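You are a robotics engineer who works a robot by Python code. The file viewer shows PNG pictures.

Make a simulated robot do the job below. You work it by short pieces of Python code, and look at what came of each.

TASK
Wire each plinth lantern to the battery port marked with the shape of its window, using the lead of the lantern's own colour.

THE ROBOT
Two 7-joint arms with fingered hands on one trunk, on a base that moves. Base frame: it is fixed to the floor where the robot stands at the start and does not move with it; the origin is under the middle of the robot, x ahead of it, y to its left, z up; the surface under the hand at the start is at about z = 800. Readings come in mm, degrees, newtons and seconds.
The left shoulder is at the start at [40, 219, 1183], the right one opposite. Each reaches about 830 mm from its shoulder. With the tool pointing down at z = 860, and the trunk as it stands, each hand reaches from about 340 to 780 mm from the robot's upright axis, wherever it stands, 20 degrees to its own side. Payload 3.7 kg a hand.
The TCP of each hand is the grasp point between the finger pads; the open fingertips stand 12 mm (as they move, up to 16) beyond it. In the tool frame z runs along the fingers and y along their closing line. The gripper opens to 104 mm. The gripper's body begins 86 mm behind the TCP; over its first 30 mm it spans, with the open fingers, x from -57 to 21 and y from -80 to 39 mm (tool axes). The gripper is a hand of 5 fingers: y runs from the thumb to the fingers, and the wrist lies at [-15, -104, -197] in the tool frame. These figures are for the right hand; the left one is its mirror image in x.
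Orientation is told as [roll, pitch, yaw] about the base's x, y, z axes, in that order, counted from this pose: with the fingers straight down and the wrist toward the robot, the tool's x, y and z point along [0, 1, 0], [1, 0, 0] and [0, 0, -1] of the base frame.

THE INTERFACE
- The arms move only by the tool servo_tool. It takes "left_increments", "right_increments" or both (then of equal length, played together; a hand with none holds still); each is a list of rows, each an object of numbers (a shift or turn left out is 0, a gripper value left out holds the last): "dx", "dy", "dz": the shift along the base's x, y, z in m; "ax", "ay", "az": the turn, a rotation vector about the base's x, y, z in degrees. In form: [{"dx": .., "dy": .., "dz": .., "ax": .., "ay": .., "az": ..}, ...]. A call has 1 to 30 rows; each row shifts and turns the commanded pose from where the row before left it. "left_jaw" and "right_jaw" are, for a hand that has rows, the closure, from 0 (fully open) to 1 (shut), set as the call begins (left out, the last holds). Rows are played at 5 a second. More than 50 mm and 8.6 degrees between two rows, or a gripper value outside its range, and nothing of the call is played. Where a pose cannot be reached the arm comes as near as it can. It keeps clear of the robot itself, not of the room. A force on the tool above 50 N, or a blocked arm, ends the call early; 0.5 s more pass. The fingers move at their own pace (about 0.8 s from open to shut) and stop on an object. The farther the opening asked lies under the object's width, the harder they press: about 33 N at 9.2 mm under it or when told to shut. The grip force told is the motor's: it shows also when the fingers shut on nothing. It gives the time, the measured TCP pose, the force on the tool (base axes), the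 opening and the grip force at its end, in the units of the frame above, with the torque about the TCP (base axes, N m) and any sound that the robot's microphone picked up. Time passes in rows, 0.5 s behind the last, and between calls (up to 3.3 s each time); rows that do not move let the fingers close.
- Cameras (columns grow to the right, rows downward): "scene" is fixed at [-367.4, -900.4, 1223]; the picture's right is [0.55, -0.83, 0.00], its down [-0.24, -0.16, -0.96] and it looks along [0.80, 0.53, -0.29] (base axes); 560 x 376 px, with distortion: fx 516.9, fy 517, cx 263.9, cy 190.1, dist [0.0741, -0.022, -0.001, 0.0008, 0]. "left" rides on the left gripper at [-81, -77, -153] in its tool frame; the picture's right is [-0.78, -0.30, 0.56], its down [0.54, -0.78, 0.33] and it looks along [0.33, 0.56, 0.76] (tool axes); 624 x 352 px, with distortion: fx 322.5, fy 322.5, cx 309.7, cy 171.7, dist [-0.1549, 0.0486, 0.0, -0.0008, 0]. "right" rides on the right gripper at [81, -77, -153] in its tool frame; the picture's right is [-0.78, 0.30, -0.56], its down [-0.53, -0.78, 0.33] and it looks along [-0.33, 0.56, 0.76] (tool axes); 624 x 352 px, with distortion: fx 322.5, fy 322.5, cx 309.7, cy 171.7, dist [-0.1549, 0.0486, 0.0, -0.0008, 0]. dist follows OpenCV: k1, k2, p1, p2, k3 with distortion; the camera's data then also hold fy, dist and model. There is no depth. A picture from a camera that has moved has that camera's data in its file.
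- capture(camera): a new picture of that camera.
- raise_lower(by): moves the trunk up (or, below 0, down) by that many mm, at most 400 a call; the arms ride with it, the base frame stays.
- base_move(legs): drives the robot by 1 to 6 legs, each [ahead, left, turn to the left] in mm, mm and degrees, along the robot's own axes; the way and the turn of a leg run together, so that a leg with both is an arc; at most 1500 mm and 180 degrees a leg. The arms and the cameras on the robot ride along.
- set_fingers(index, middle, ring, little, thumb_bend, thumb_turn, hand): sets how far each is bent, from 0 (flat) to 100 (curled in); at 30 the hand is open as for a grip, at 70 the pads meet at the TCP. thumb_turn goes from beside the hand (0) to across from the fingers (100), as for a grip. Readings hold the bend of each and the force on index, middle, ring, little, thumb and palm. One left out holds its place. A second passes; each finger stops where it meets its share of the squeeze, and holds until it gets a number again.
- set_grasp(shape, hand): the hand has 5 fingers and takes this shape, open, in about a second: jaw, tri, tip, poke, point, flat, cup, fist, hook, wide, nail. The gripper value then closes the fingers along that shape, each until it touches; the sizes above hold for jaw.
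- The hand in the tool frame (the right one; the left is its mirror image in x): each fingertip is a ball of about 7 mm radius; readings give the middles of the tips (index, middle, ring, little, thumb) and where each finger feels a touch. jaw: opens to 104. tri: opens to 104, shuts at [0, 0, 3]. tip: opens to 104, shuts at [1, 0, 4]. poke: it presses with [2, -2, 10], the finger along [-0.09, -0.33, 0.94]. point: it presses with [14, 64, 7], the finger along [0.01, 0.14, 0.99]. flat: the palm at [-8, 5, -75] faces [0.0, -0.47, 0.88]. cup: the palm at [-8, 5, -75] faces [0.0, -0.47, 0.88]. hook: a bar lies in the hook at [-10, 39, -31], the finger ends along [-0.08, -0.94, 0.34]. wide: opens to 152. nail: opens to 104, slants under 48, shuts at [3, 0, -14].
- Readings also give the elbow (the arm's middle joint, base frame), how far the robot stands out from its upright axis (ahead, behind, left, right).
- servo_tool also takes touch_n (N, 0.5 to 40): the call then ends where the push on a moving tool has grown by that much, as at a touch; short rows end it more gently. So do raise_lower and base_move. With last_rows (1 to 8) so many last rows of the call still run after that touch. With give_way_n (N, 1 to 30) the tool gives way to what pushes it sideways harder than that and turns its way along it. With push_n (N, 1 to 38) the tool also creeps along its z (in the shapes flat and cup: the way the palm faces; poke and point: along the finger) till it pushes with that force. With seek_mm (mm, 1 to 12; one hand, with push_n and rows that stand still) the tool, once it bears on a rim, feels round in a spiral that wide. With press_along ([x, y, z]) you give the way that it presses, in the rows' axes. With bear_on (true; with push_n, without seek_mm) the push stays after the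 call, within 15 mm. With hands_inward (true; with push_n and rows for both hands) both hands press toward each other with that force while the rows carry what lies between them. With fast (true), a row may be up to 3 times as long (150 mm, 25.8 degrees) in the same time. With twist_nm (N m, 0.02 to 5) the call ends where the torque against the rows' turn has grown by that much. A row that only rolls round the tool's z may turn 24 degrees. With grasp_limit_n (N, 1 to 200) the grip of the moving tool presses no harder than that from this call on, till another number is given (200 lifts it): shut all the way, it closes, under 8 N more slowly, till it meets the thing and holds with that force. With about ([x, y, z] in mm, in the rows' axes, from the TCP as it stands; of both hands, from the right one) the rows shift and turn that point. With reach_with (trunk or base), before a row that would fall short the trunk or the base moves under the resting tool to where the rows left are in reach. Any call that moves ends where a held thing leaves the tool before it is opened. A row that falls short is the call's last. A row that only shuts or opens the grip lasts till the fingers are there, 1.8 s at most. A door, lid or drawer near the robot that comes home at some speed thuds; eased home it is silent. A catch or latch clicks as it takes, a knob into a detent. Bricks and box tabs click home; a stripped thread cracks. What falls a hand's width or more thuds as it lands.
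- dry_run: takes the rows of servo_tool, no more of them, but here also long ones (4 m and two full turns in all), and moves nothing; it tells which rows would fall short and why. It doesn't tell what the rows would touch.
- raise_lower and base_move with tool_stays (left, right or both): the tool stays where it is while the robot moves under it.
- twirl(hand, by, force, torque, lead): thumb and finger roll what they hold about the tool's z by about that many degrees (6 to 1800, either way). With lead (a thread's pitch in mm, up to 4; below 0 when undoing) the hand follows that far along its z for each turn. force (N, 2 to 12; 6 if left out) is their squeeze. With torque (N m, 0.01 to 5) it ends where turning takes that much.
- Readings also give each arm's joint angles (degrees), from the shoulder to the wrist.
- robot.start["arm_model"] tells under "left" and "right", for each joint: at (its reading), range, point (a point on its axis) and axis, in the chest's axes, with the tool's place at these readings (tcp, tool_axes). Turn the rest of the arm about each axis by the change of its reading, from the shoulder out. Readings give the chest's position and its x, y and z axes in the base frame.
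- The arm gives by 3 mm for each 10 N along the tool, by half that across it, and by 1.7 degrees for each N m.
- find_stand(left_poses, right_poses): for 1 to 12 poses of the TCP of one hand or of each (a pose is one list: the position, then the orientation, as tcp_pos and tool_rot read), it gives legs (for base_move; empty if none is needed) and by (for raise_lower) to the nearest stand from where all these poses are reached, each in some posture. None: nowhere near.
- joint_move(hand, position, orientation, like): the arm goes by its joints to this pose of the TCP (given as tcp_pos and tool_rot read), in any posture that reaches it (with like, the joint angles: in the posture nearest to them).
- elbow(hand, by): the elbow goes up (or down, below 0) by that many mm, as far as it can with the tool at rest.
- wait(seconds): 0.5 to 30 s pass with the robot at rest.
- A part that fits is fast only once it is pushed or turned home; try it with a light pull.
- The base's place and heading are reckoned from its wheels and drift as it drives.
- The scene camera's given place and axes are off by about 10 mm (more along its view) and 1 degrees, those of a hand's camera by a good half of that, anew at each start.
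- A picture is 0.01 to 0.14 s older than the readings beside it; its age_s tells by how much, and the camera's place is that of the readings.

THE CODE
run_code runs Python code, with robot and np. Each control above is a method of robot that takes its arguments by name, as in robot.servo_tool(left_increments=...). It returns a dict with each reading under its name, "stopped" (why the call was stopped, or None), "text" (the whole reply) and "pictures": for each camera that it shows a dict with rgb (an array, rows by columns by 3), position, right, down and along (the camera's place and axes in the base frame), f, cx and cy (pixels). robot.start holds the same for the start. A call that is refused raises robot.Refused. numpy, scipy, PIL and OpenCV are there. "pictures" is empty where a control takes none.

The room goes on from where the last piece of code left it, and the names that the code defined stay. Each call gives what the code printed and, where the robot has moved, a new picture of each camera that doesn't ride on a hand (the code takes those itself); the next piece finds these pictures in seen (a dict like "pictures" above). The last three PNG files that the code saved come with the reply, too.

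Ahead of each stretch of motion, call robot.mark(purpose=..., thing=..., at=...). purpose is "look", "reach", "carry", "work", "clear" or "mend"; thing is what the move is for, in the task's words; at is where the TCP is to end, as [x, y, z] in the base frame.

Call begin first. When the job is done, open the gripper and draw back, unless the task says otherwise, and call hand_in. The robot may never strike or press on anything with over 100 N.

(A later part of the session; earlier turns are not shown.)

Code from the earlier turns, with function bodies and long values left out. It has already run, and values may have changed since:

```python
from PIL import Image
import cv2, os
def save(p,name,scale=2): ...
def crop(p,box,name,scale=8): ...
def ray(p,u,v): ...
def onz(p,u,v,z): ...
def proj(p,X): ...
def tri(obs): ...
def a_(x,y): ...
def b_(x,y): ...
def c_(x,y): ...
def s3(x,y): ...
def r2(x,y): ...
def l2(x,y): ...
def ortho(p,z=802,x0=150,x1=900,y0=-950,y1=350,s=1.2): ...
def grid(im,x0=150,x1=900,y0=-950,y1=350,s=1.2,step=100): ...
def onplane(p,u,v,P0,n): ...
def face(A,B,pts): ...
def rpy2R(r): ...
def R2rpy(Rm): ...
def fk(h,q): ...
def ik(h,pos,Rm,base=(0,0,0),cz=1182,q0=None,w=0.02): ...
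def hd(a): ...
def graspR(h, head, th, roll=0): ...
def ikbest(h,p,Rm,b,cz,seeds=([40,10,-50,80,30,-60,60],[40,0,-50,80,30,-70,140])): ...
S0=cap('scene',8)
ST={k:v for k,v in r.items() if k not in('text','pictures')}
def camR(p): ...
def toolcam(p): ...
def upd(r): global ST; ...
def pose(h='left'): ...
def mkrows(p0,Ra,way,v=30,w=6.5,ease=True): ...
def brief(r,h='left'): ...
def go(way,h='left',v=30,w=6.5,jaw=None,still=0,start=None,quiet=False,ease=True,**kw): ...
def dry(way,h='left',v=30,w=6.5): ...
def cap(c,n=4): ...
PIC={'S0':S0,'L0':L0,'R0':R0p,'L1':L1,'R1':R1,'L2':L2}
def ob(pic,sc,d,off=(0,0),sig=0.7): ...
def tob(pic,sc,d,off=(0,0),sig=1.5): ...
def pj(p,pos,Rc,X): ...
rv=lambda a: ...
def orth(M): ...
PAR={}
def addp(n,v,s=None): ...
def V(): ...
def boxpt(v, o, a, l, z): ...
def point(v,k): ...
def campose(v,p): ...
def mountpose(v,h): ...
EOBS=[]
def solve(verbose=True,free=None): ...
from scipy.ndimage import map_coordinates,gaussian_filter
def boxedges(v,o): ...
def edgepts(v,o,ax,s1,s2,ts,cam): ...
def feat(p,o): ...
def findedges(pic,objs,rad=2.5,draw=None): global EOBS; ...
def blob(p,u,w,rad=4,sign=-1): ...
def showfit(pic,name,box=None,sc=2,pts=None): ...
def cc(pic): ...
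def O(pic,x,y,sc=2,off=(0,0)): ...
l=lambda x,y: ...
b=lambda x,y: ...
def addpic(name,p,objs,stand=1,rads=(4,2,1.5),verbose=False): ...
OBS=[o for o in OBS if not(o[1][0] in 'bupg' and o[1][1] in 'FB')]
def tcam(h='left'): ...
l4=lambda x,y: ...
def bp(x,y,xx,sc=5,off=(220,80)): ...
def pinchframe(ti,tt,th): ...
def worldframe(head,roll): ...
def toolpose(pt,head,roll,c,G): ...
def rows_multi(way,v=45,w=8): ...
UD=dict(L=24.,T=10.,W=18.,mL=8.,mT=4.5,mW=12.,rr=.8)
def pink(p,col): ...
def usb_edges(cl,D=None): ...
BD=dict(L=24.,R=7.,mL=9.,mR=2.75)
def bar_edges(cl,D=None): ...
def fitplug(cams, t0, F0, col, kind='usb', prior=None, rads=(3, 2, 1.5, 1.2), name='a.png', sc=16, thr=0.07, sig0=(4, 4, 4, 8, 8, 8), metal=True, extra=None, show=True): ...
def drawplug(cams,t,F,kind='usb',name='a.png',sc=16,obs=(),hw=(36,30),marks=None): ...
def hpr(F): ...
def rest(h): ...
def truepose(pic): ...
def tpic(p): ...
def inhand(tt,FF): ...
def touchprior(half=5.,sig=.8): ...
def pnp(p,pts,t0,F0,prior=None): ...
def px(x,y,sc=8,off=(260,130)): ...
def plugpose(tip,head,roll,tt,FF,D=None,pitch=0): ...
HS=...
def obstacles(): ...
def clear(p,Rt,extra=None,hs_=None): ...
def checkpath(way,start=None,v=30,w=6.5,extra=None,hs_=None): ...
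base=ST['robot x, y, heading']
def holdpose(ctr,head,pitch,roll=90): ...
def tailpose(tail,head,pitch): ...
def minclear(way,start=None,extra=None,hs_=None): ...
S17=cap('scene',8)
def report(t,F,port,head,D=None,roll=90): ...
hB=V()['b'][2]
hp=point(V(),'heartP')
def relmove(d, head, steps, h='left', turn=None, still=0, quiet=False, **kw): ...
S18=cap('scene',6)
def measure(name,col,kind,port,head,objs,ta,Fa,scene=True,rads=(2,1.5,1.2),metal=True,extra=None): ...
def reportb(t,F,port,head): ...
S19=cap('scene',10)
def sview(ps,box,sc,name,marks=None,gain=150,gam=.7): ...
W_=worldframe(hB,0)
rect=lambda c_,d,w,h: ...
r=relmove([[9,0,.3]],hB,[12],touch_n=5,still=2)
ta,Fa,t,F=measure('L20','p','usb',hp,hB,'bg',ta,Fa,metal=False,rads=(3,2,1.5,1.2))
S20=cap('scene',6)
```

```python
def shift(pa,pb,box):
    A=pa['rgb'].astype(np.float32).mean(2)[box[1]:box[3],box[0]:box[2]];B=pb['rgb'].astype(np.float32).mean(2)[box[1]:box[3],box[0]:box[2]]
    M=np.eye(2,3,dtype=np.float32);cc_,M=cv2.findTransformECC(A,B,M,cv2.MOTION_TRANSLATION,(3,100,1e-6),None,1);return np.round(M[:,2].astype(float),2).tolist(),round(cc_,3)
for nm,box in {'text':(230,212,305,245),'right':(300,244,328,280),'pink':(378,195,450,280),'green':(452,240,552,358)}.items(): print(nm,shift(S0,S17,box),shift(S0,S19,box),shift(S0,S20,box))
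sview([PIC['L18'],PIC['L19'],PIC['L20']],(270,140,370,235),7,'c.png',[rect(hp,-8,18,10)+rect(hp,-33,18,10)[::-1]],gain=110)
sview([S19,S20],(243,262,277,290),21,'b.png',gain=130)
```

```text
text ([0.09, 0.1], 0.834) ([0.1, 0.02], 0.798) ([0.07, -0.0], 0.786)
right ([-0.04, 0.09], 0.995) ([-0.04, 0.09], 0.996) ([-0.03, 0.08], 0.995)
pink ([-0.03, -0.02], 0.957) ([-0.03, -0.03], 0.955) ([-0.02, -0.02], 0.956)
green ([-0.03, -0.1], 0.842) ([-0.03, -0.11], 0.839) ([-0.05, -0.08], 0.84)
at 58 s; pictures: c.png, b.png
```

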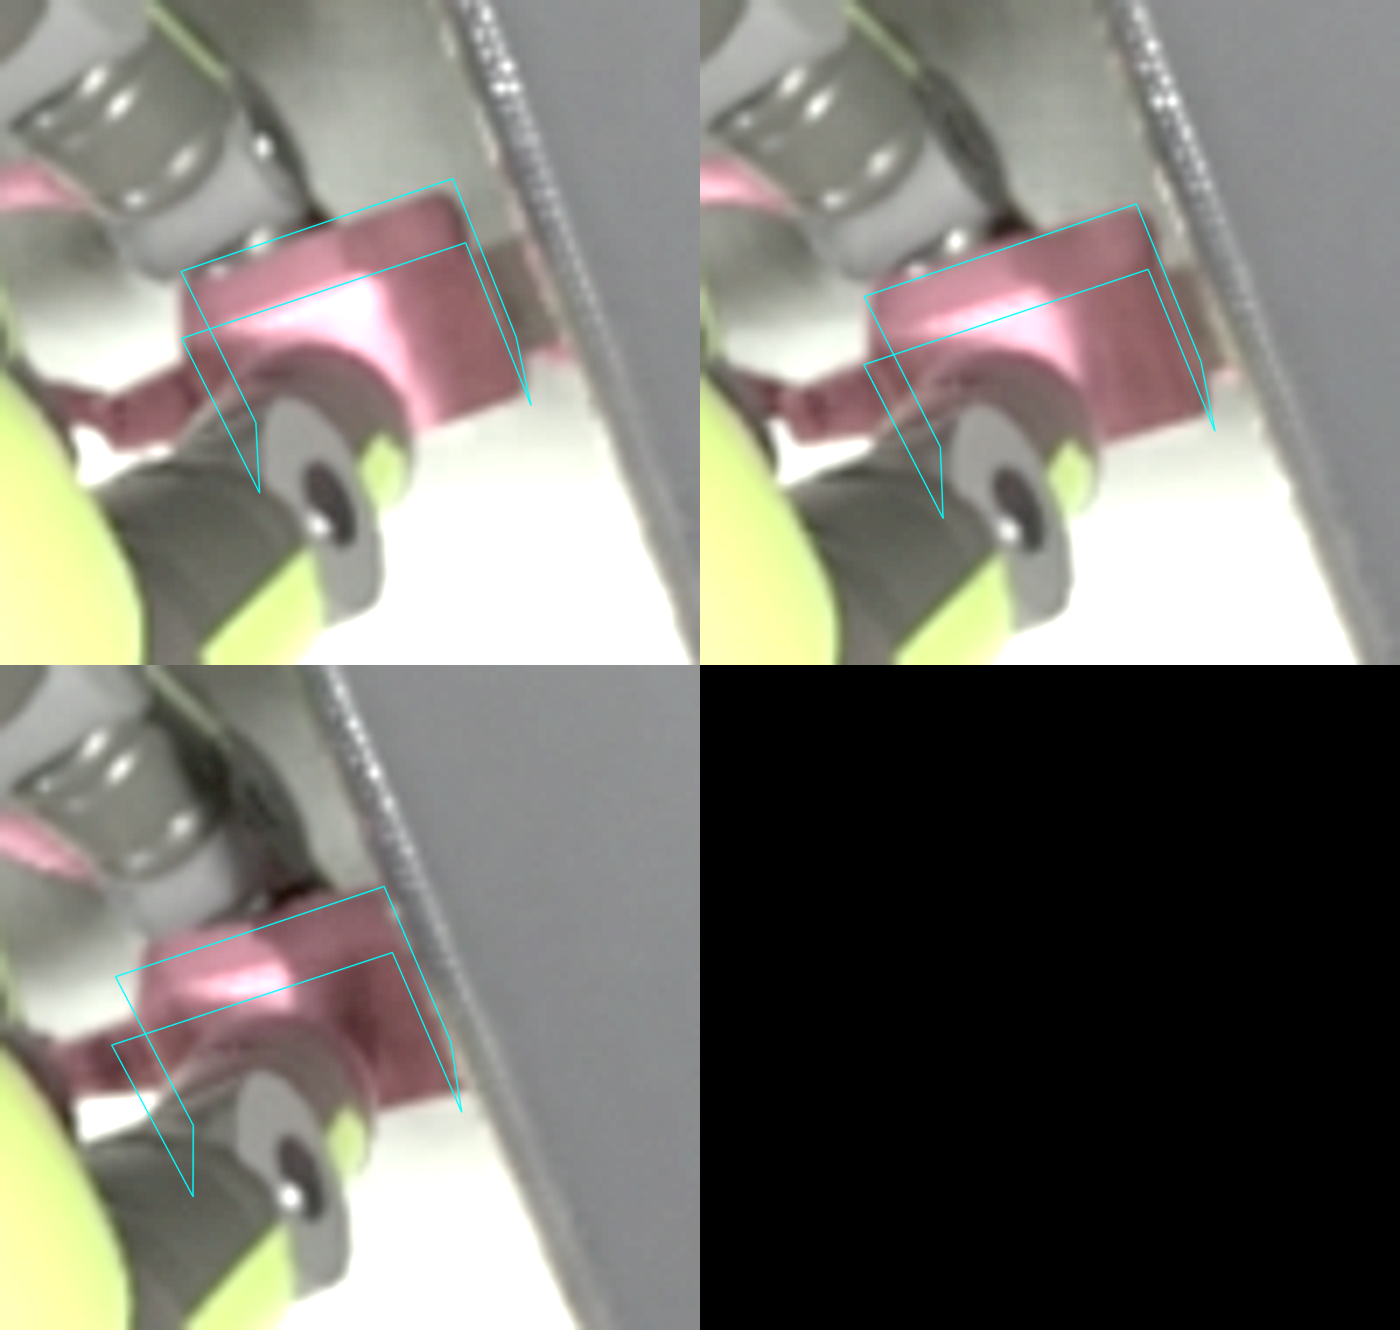

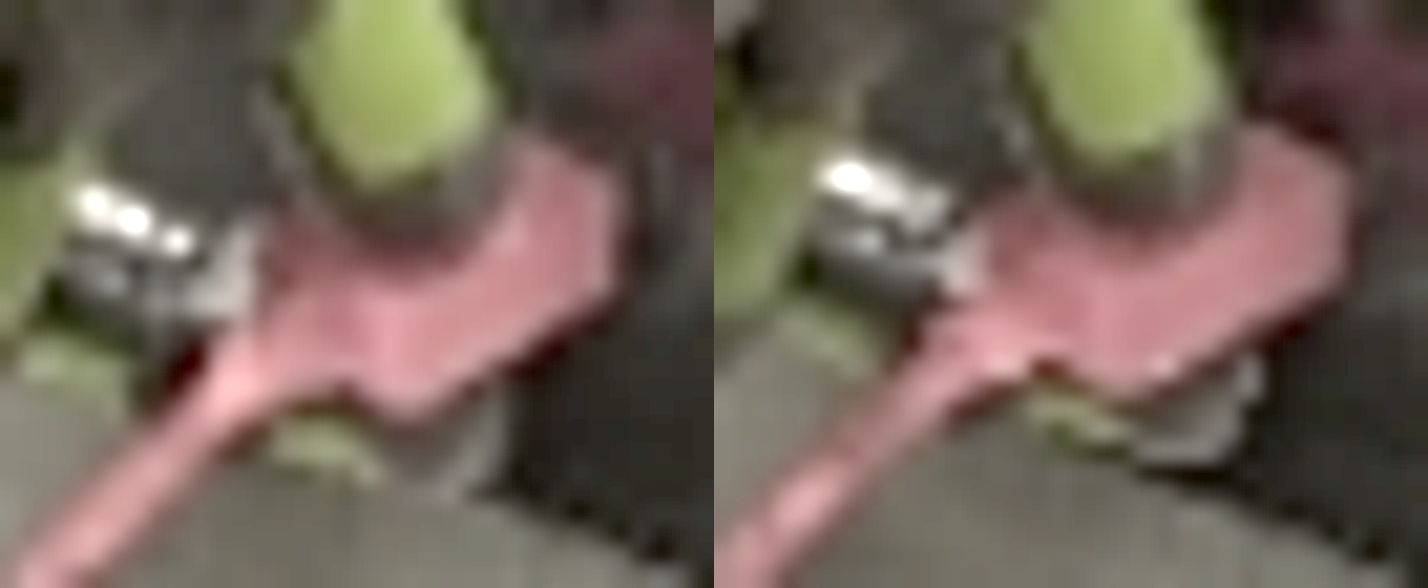

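```python
ex=[(0,[-12.3,4.7,8.7],*px(150,268,7,(270,140)),.6),(0,[-12.3,-4.7,8.7],*px(138,345,7,(270,140)),.8),(0,[-23,0,0],*px(62,403,7,(270,140)),.7),
    (1,[12.3,-4.7,-8.7],*px(631,168,21,(243,262)),.4),(1,[12.3,4.7,-8.7],*px(628,275,21,(243,262)),.4),(1,[-12.3,4.7,-8.7],*px(411,400,21,(243,262)),.4)]
def inport(port,head,D=None):
    D=D or UD;W_=worldframe(head,0)
    return lambda t,F:(W_.T@(t+F[:,0]*(D['L']/2+D['mL']-1.5)-port))[1:]/.6
F0=rv([0,0,-5])@worldframe(hB,90);t0=hp+3*hd(hB)-F0[:,0]*21.5
t,F=fitplug([cc('L20'),cc(S20)],t0,F0,'p',rads=(2,1.5,1.2),thr=.1,metal=False,extra=ex,prior=inport(hp,hB),sig0=(3,3,3,2,6,6));report(t,F,hp,hB)
print('pinch',W_.T@(t-4*F[:,0]-hp))
```

```text
fit [ 0.4  1.2 -0.7  0.3 -2.3 -2.9] sd [0.12 0.17 0.14 0.97 0.64 0.82] n 51 cost 43.4
tip rel port (in,left,up) [ 3.34  0.1  -0.08] turn about (in,left,up) [ 0.2 -2.9 -2.7]
pinch [-22.1   1.3  -1.4]
at 58 s; pictures: a.png
```

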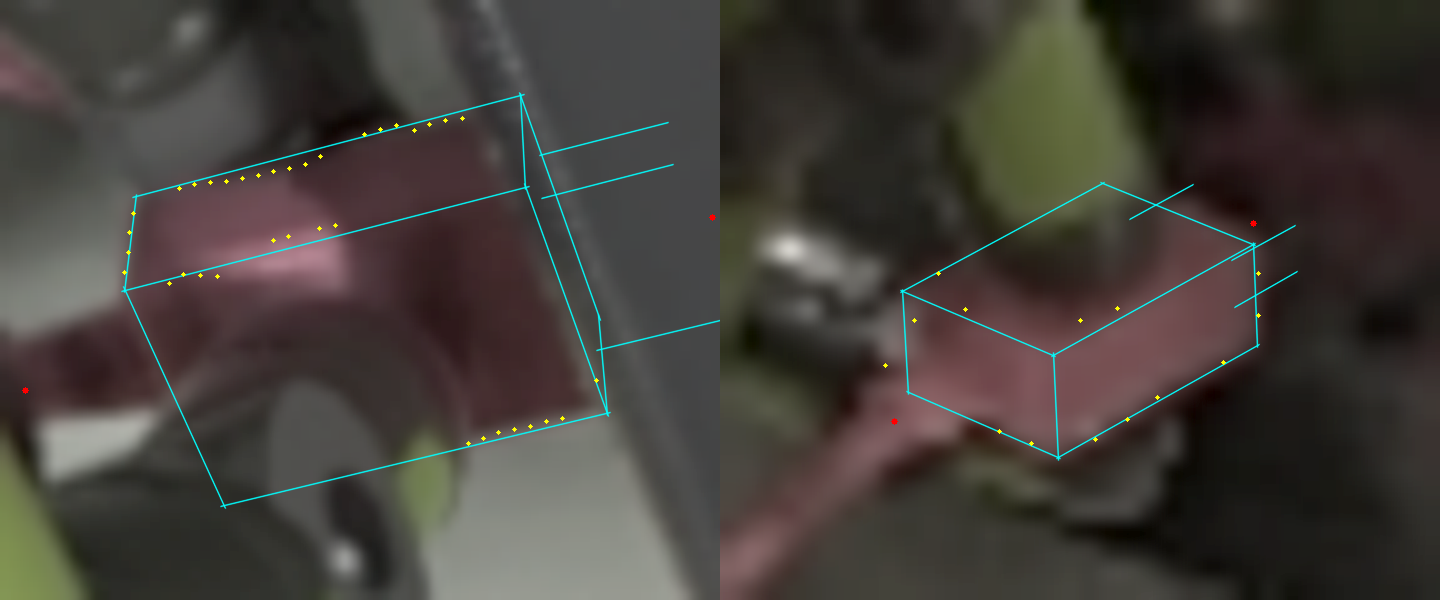

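```python
r=relmove([[.5,-2.0,.6],[8,-.8,0]],hB,[3,10],touch_n=6,still=2)
print([l_ for l_ in r['text'].split('\n') if not l_.startswith(('left_','right_','trunk','robot','stands','chest'))])
L21=cap('left');addpic('L21',L21,'bg');S21=cap('scene',6)
def ghost(port,head,depth,D=None,kind='usb'):
    W_=worldframe(head,0);D=D or UD;d0=depth-D['mL']
    if kind=='usb': rc=lambda d:[port+W_@[d,s1*9,s2*5] for s1,s2 in[(1,1),(-1,1),(-1,-1),(1,-1)]]
    else: rc=lambda d:[port+W_@[d,D['R']*np.cos(a_),D['R']*np.sin(a_)] for a_ in np.arange(0,6.28,.4)]
    return [rc(d0),rc(d0-D['L'])]
sview([S20,S21],(243,258,283,290),18,'b.png',ghost(hp,hB,9),gain=130)
sview([PIC['L20'],L21],(270,140,370,235),7,'c.png',ghost(hp,hB,9),gain=110)
```

```text
t 60.5 stopped: stopped in row 10 (left hand): the force on the tool changed by as much as was asked; the commanded pose now lies on the row's line, as far along as the tool got
   tcp_pos [292.8, -474.5, 846.8]
   tool_rot [-1.5, 63.8, 98.3]
   wrist_force [-4.2, 0.5, -0.4]
   moment [0.02, 0.07, 0.09]
   opening 5.2
   grasp_force 9.8
   finger forces [9.8, 0.0, 0.1, 0.1, 9.5, 0.0]
   fingertips [[-6.7, 22.2, 6.3], [9.1, -4.2, -48.0], [24.4, -7.4, -55.6], [35.6, -8.4, -62.4], [-4.0, 5.0, -4.9]]
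   joint angles [11.6, 27.5, -33.1, 127.4, 42.8, -92.4, 160.0]
   elbow [104.9, -127.7, 903.2]
   left_touch [[-7.4, 20.2, 0.8], None, None, None, [-5.4, 9.9, -3.3]]
   left joints allow a turn about the tool's z of [360.0, -40.0]
   stopped in row 10 (left hand) the force on the tool changed by as much as was asked; the commanded pose now lies on the row's line, as far along as the tool got
   moved (in,left,up) [ 0.2 -2.1 -0.6] force [-4.2 -0.1 -0.4]
['time: 60.5', "left joints allow a turn about the tool's z of: [360.0, -40.0]", "stopped in row 10 (left hand): the force on the tool changed by as much as was asked; the commanded pose now lies on the row's line, as far along as the tool got"]
L21 [ 0.53  0.78 -0.87  0.19 -0.16  0.16] 47
at 60 s; pictures: scene, b.png, c.png
```

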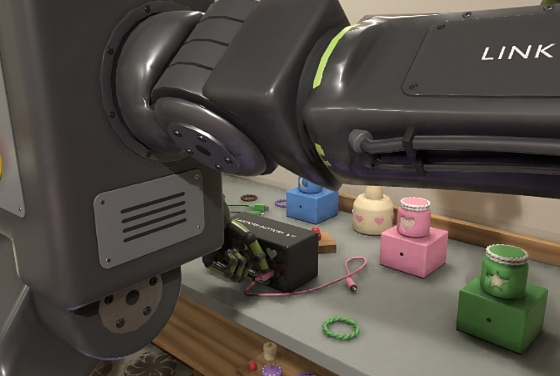

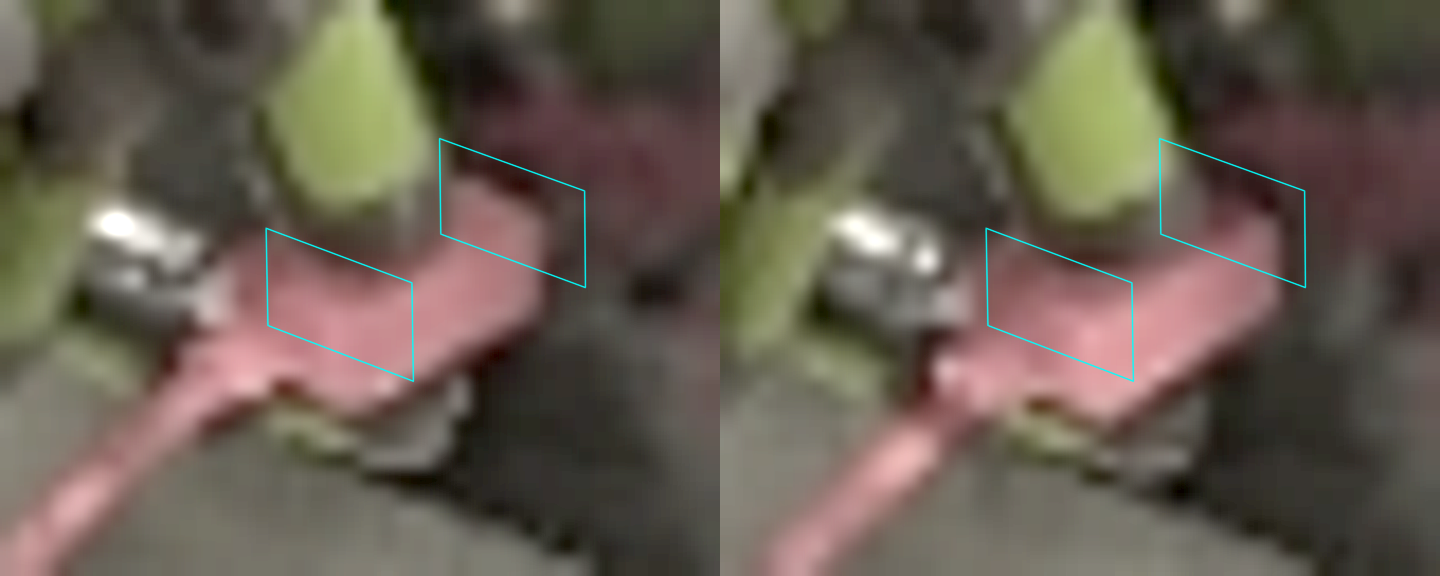

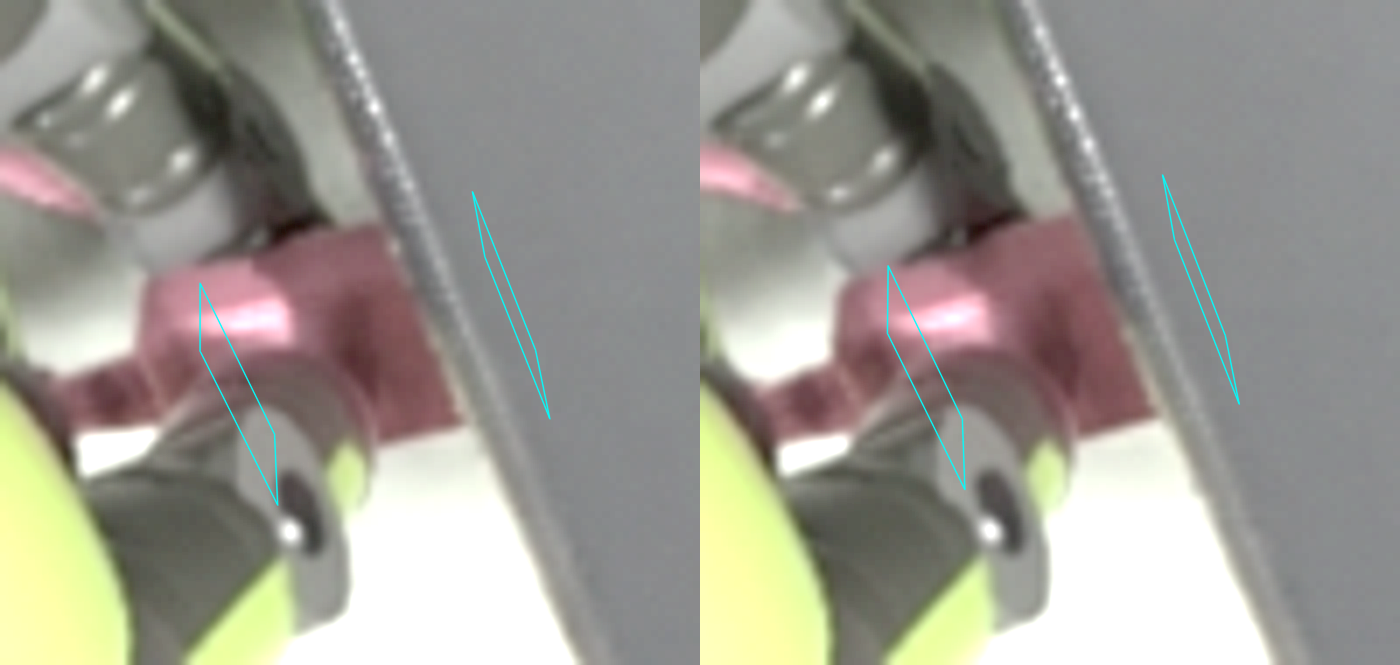

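```python
r=relmove([[14,-.7,.5]],hB,[16],touch_n=13,still=2)
print([l_ for l_ in r['text'].split('\n') if not l_.startswith(('left_','right_','trunk','robot','stands','chest'))])
L22=cap('left');addpic('L22',L22,'bg');S22=cap('scene',6)
sview([S21,S22],(243,258,283,290),18,'b.png',ghost(hp,hB,9),gain=130)
sview([L21,L22],(270,140,370,235),7,'c.png',ghost(hp,hB,9),gain=110)
print(shift(S0,S22,(300,244,328,280)))
```

```text
t 64.2 stopped: None
   tcp_pos [304.0, -478.9, 845.9]
   tool_rot [-1.8, 64.0, 97.8]
   wrist_force [-11.7, 1.8, -0.2]
   moment [0.0, 0.14, 0.09]
   opening 5.5
   grasp_force 10.0
   finger forces [9.9, 0.0, 0.0, 0.1, 10.2, 0.1]
   fingertips [[-6.2, 22.1, 5.8], [9.1, -4.2, -48.0], [24.4, -7.4, -55.6], [35.6, -8.4, -62.4], [-2.9, 5.4, -4.7]]
   joint angles [13.2, 26.7, -32.9, 125.1, 43.4, -92.3, 159.0]
   elbow [111.8, -133.0, 904.9]
   left_mean force [-10.86, 2.16, -0.63]
   left_touch [[-6.2, 19.4, 0.6], None, None, None, [-2.4, 9.5, -2.5]]
   right_mean force [0.49, 0.44, -0.02]
   left joints allow a turn about the tool's z of [360.0, -40.0]
   moved (in,left,up) [11.7 -2.7 -0.9] force [-11.1   0.6  -0.6]
['time: 64.2', "left joints allow a turn about the tool's z of: [360.0, -40.0]"]
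L22 [ 0.4   0.49 -0.44  0.   -0.15  0.05] 24
([1.96, -0.19], 0.99)
at 64 s; pictures: scene, b.png, c.png
```

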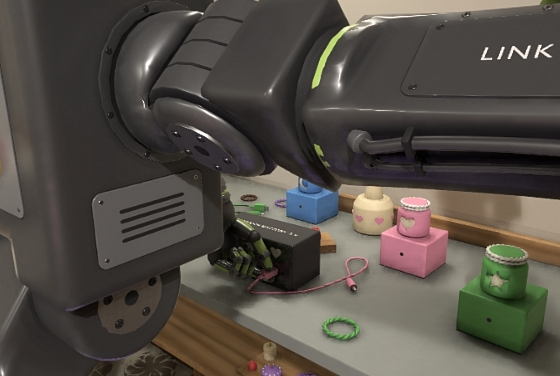

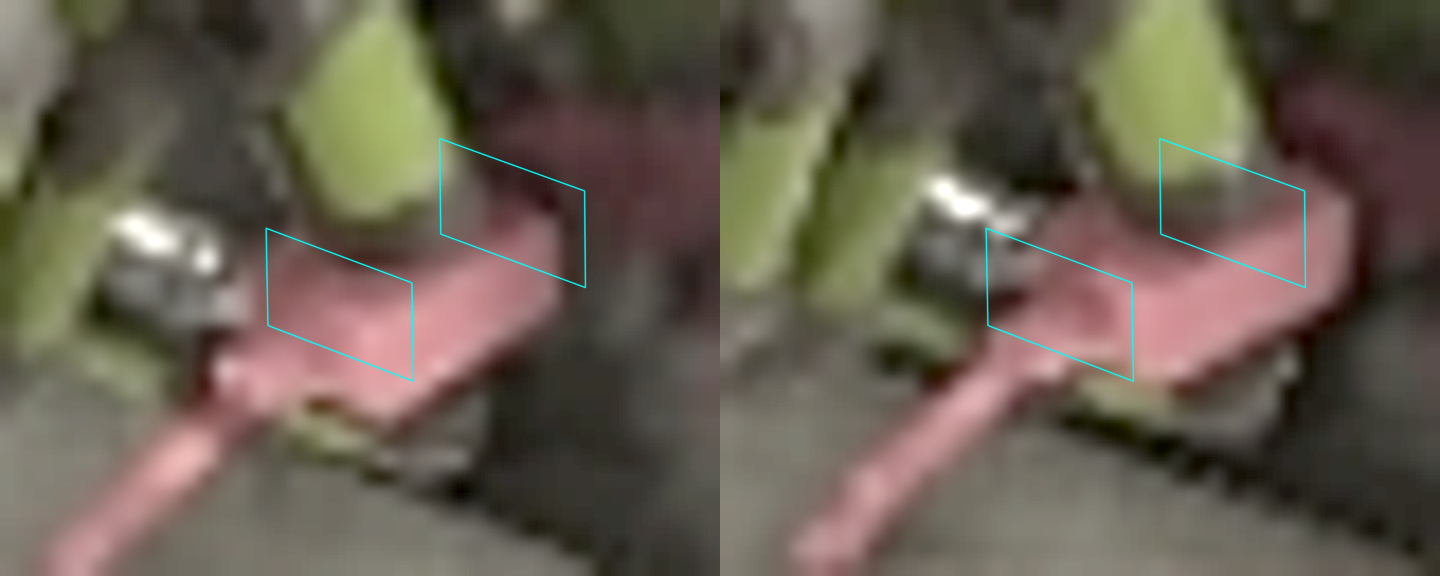

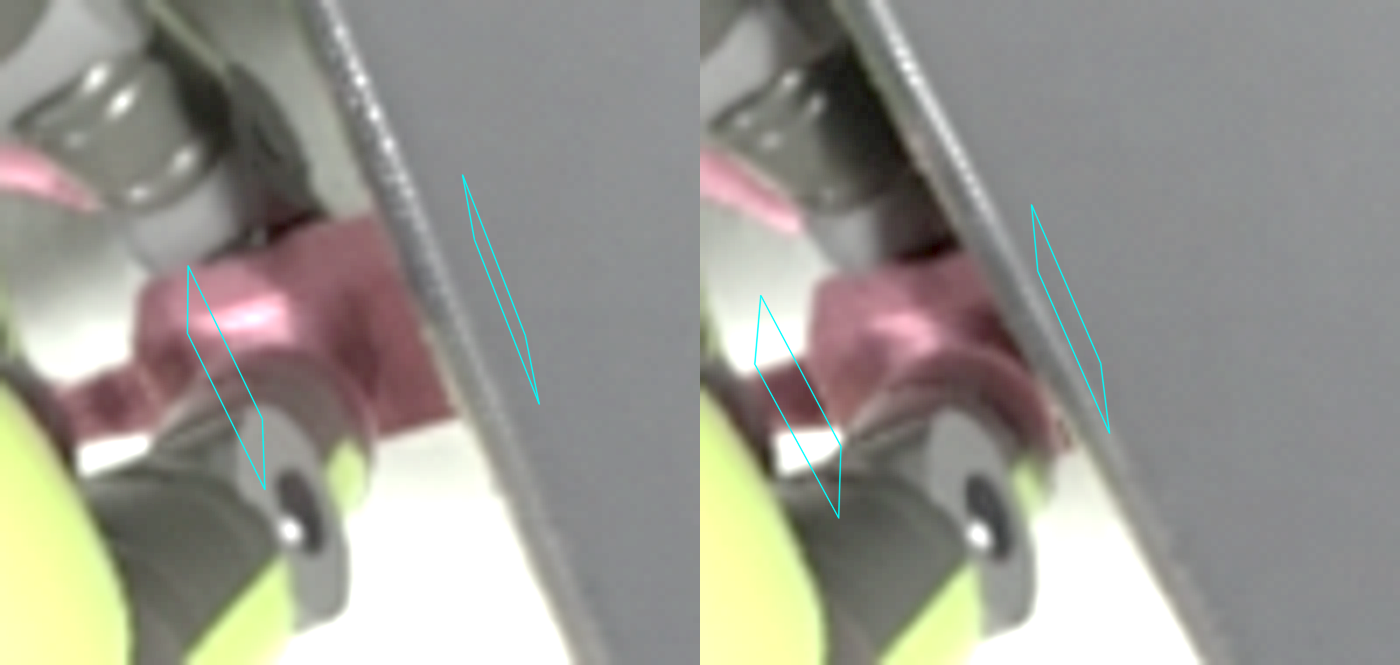

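```python
import copy
def forget(o):
    global EOBS,OBS
    EOBS=[e for e in EOBS if e[1].__defaults__[0]!=o]
    names=('moonP','starP','heartP','starS') if o=='b' else (o+'H',)
    OBS=[x for x in OBS if x[1] not in names]
PAR0=copy.deepcopy(PAR);B0=V()['b'].copy()
def refit(o,pics,objs,rads=(5,3,2,1.5),init=None):
    forget(o)
    if init is not None: PAR[o][0]=np.array(init,float)
    for nm,p in pics.items():
        PIC[nm]=p;p['name']=nm;p.setdefault('stand',1)
        if p['cam']!='scene' and 'n_'+nm not in PAR: addp('n_'+nm,[0]*6,[.7,.7,.7,.15,.15,.15])
    for rd in rads:
        for nm,p in pics.items(): findedges(nm,objs if p['cam']!='scene' else o,rd*(1 if p['cam']=='scene' else 2))
        solve(False,free=[o]+['n_'+nm for nm,p in pics.items() if p['cam']!='scene'])
    print(o,np.array2string(PAR[o][0],precision=2),[(nm,sum(len(e[2]) for e in EOBS if e[0]==nm),PAR.get('n_'+nm,[0])[0]) for nm in pics])
refit('b',{'S22':S22,'L22':L22},'bg',init=B0+[3.5,-1,3.5])
print(B0)
showfit('S22','a.png',(200,200,340,310),10);showfit('L22','b.png',(230,0,624,352),3)
hB=V()['b'][2];hp=point(V(),'heartP');print(hp)
sview([S22,L22 and S22],(243,258,283,290),18,'c.png',ghost(hp,hB,9),gain=130)
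```

```text
b [ 329.69 -421.09   -5.21] [('S22', 41, 0), ('L22', 42, array([ 0.2, -0.1,  0.8,  0.2, -0.2,  0.1]))]
[ 326.5 -416.6   -8.4]
[ 324.7 -475.8  831.4]
at 64 s; pictures: a.png, b.png, c.png
```

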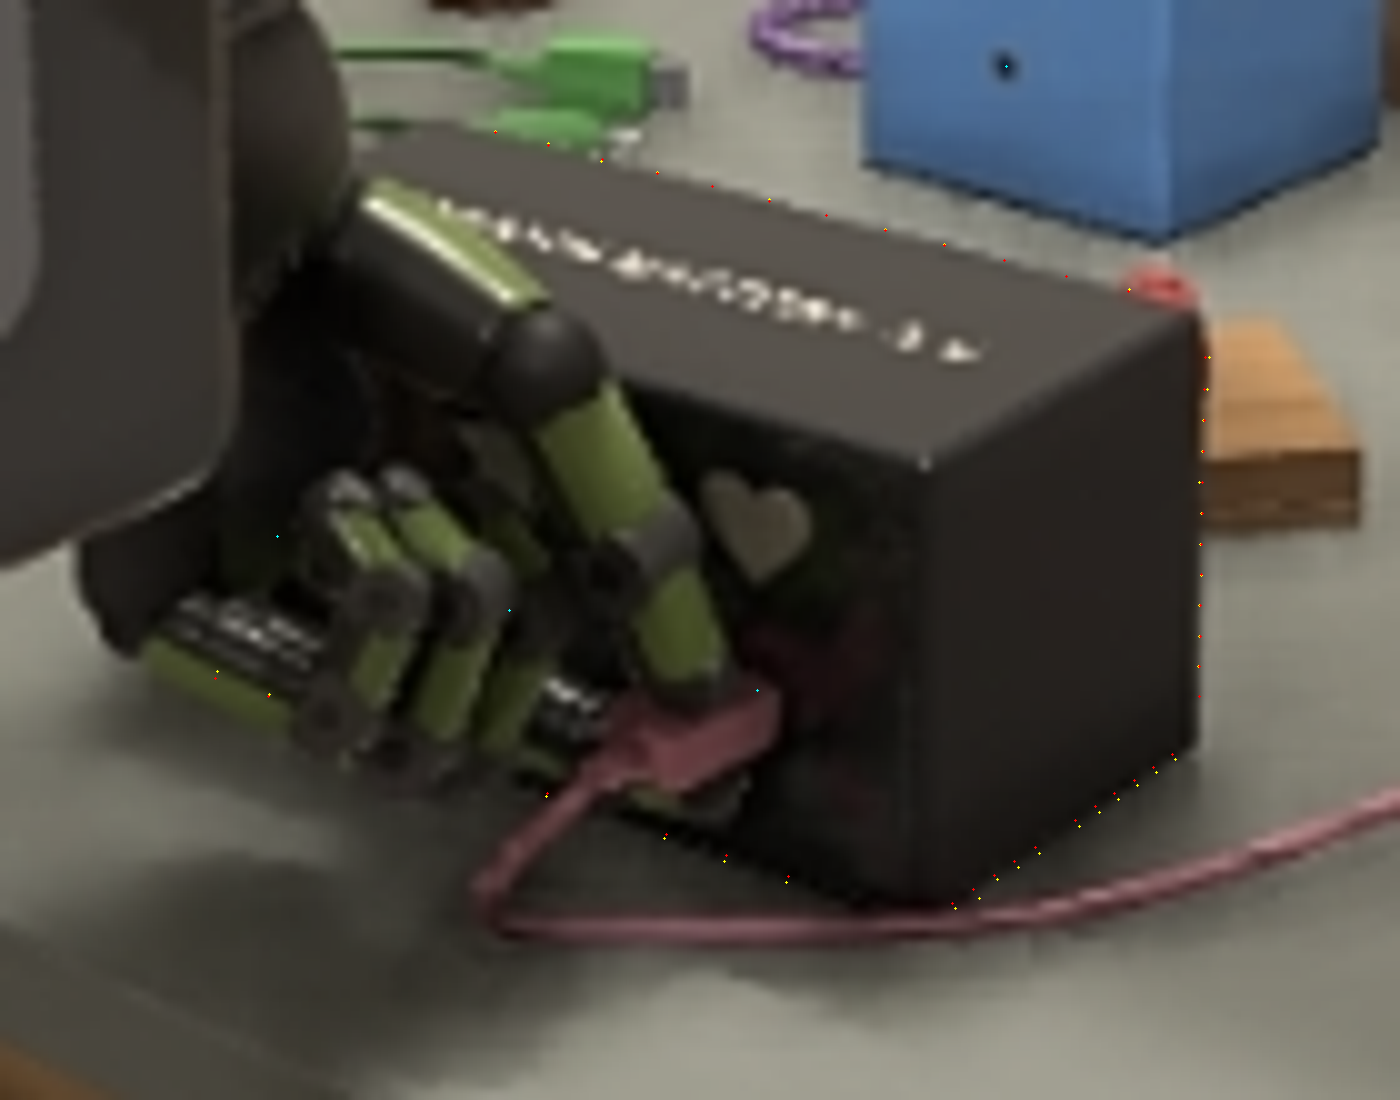

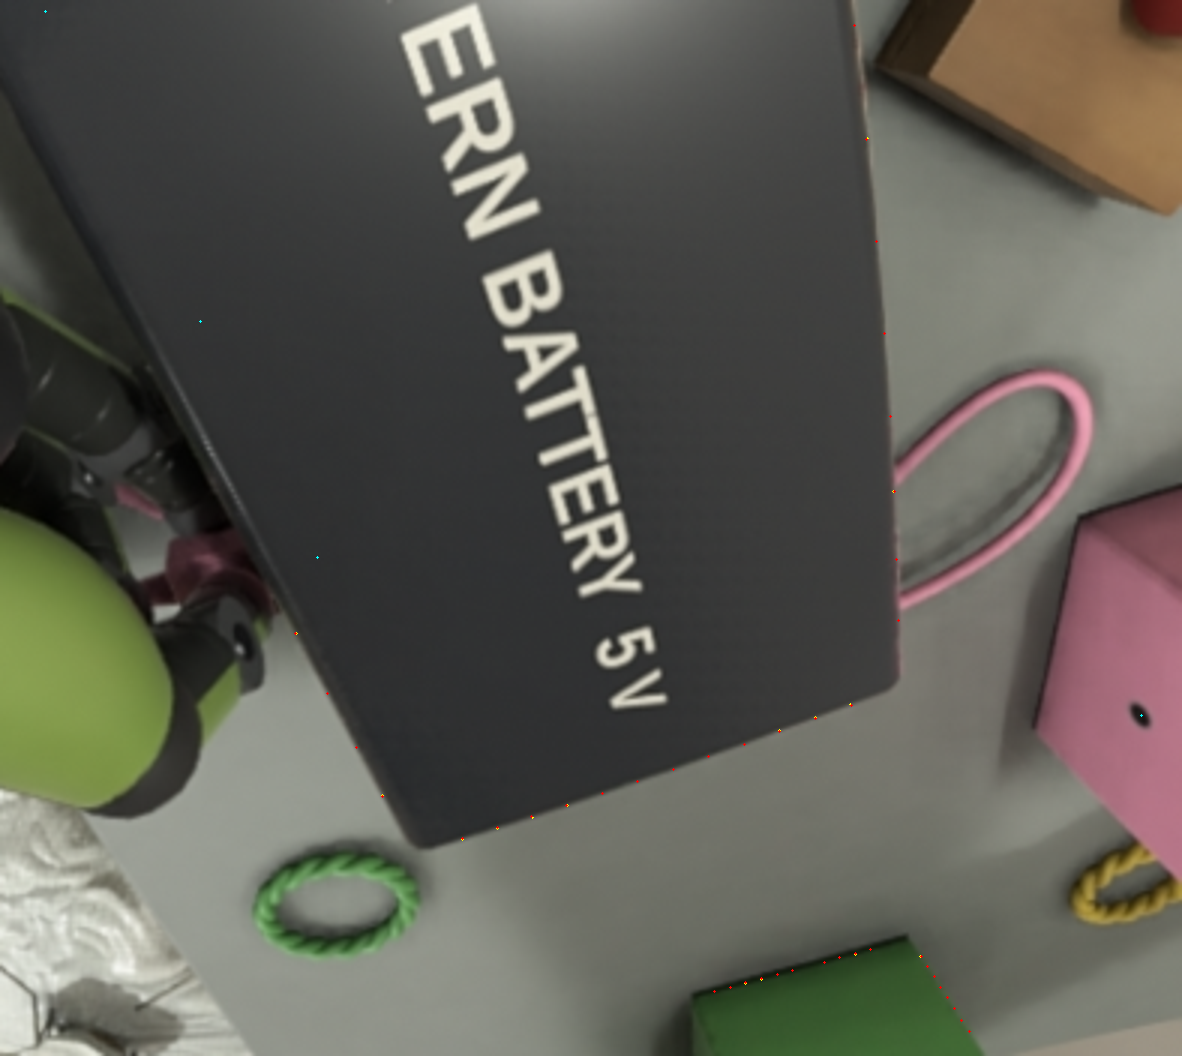

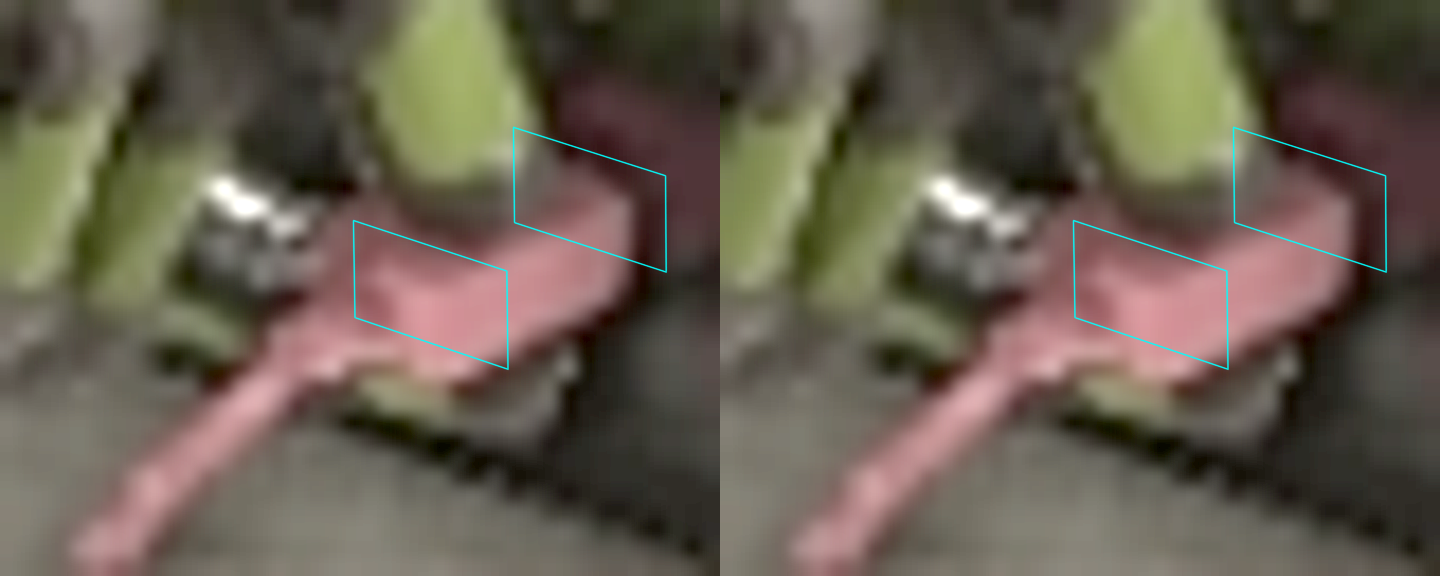

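```python
def plugfront(Sp,port,head,col='p'):
    # how far the plug's right front edge is from flush, from the scene picture
    q=cc(Sp);W_=worldframe(head,0);pk=Sp['rgb'].astype(float);ch=pk[...,0]-pk[...,1] if col=='p' else pk[...,2]-pk[...,0] if col=='u' else pk[...,1]-(pk[...,0]+pk[...,2])/2
    ds=np.arange(-18,8,.1);pr=np.mean([map_coordinates(ch,pj(q,q['position'],camR(q),np.array([port+W_@[d,-9,z] for d in ds])).T[::-1],order=1) for z in(-2,0,2)],0)
    hi=np.median(pr[:40]);lo=np.median(pr[-20:]);k=np.where(pr>(hi+lo)/2)[0].max();return round(ds[k],1)
print(plugfront(S22,hp,hB))
for i in range(3):
    r=relmove([[-3.2,0,0]],hB,[3],still=3,quiet=True)
    Sx=cap('scene',4);print(worldframe(hB,0).T@np.array(r['left_mean force']),r['left_tcp_pos'],r['left_fingertips'][0],r['left_fingertips'][4],'front',plugfront(Sx,hp,hB))
    if (worldframe(hB,0).T@np.array(r['left_mean force']))[0]>2.5: break
sview([S22,Sx],(243,258,283,290),18,'c.png',ghost(hp,hB,9),gain=130)
```

```text
-8.2
[-6.6  0.5 -0.8] [303.7, -478.9, 847.4] [-6.9, 21.7, 7.2] [-4.4, 4.6, -5.3] front -8.3
[-4.   0.4 -1.1] [302.5, -477.3, 847.5] [-6.9, 21.7, 7.2] [-4.4, 4.6, -5.3] front -8.2
[ 1.7 -0.2 -0.1] [300.6, -479.6, 847.1] [-6.9, 21.7, 7.2] [-6.6, 5.4, -4.9] front -7.6
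at 68 s; pictures: scene, c.png
```

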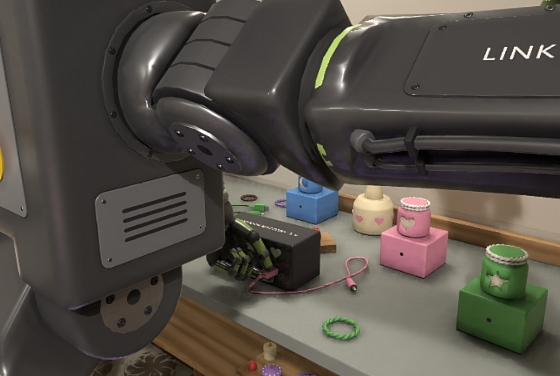

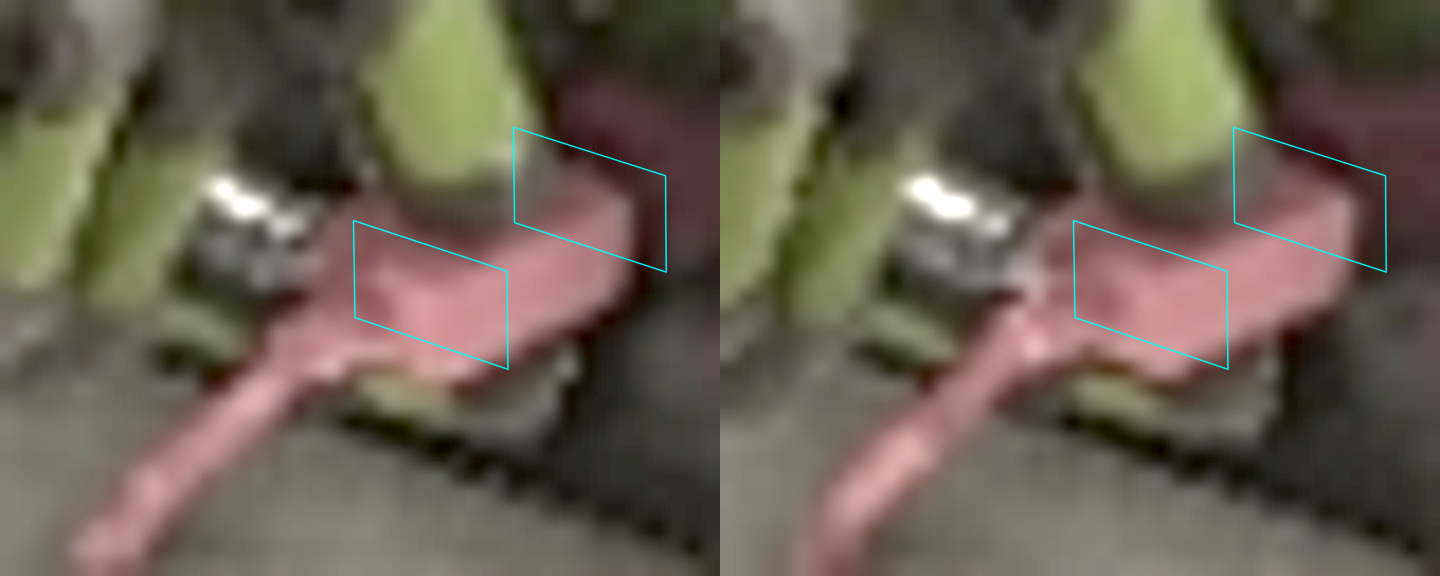

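```python
Sy=Sx
r=relmove([[-3,0,0]],hB,[3],still=3,quiet=True)
Sx=cap('scene',4);print(worldframe(hB,0).T@np.array(r['left_mean force']),r['left_tcp_pos'],r['left_fingertips'][0],r['left_fingertips'][4],'front',plugfront(Sx,hp,hB))
sview([Sy,Sx],(243,258,283,290),18,'c.png',ghost(hp,hB,9),gain=130)
L23=cap('left');addpic('L23',L23,'bg');sview([L22,L23],(270,140,370,235),7,'b.png',ghost(hp,hB,9),gain=110)
```

```text
[ 4.3 -0.9  0.5] [299.7, -478.9, 847.7] [-7.3, 21.9, 5.5] [-6.1, 3.2, -5.5] front -7.9
L23 [ 0.73 -0.67 -0.21  0.13 -0.16  0.05] 43
at 69 s; pictures: scene, c.png, b.png
```

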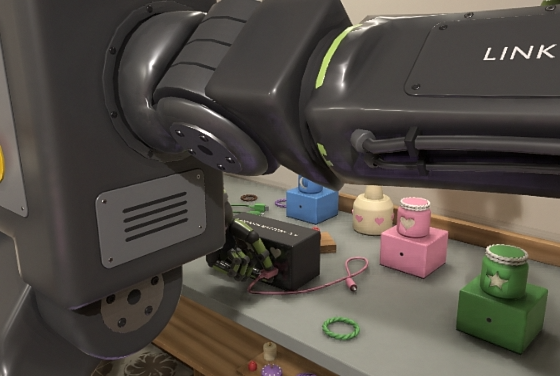

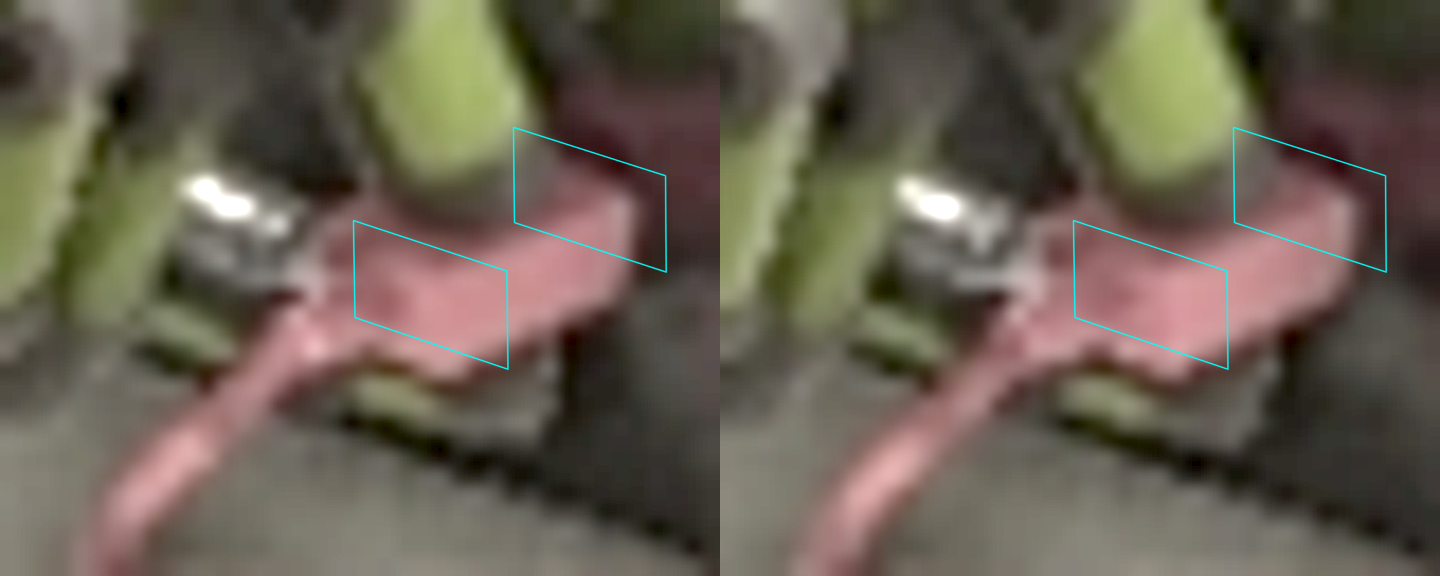

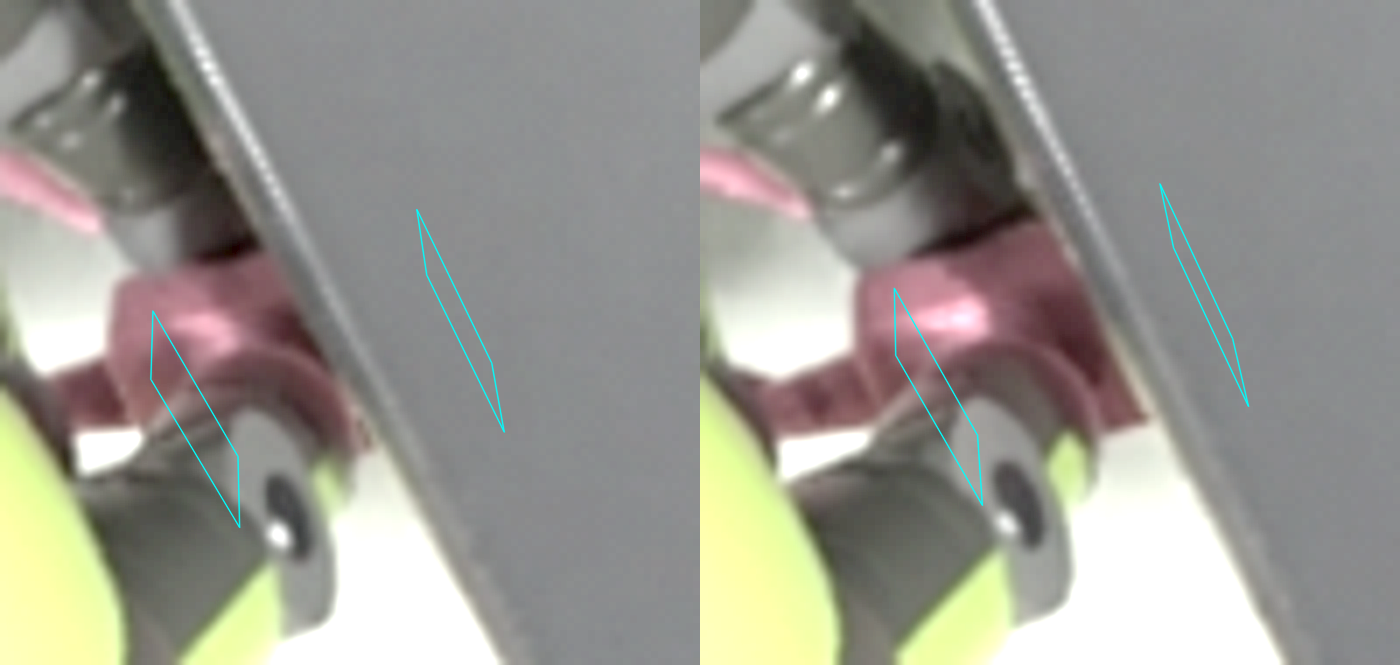

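```python
OB=obstacles()
HSR=HS*[-1,1,1,1]
HSJ=np.array([[6,20,4,7],[8,28,-12,9],[10,35,-36,10],[11,22,-75,14],[0,-21,3,8],[0,-31,-16,11],[3,-38,-47,13],[6,-36,-72,19],[-11,20,4,7],[-28,21,0,7],[-43,23,-12,7],[-11,35,-36,10],[-28,35,-38,10],[-44,33,-45,10],[-10,22,-75,13],[-27,20,-78,13],[-45,15,-82,13],[2,5,-100,22],[-35,5,-100,22],[0,-35,-115,25],[-35,-35,-115,25],[-15,-65,-145,40],[-15,-104,-197,55],[81,-77,-153,32],[50,-75,-155,25]],float)
def handgap(pl,pr,hl=None,hr=None):
    hl=HS if hl is None else hl;hr=HSJ if hr is None else hr
    A=hl[:,:3]@pl[1].T+pl[0];B=hr[:,:3]@pr[1].T+pr[0];d=np.linalg.norm(A[:,None]-B[None],axis=2)-hl[:,3][:,None]-hr[:,3][None];i,j=np.unravel_index(d.argmin(),d.shape);return round(d.min()),int(i),int(j)
v=V();zt=v['zt'][0]
for yaw in(30,45,60,75):
    pr=(boxpt(v,'b',58,-55,85+12),rpy2R([0,0,yaw]));q,e,pts=ik('right',*pr,base,1182,ST['right_joint angles'])
    print(yaw,pr[0],handgap(pose(),pr),round(e),q.round(),pts[3].round(),'cam',(pr[0]+pr[1]@[81,-77,-153]).round())
Rr=rpy2R([0,0,55]);pt=boxpt(v,'b',55,-52,85+12)
wayR=[([330,-660,1040],rpy2R([0,0,30])),(pt+[-3,-12,45],Rr),(pt+[0,0,10],Rr)]
print(pt);_=dry(wayR,h='right')
```

```text
30 [ 382.5 -481.1  893.5] (14, 22, 23) 0 [ 50.  15. -62. 106.  35. -81.  33.] [ 168. -790.  993.] cam [ 275. -449. 1046.]
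45 [ 382.5 -481.1  893.5] (41, 22, 23) 0 [ 51.  17. -60. 103.  46. -75.  15.] [ 167. -798.  997.] cam [ 271. -478. 1046.]
60 [ 382.5 -481.1  893.5] (52, 23, 3) 0 [ 52.  17. -58.  98.  58. -73.  -5.] [ 170. -799. 1002.] cam [ 274. -507. 1046.]
75 [ 382.5 -481.1  893.5] (51, 23, 3) 0 [ 53.  15. -56.  92.  68. -76. -24.] [ 177. -790. 1005.] cam [ 284. -535. 1046.]
[ 379.7 -477.9  893.5]
18 every row is in reach
right fingertips at the last pose, as now bent (base frame): [[408.0, -426.0, 903.0], [422.0, -435.0, 902.0], [436.0, -445.0, 906.0], [447.0, -455.0, 925.0], [345.0, -525.0, 904.0]]
at 69 s; pictures: scene
```

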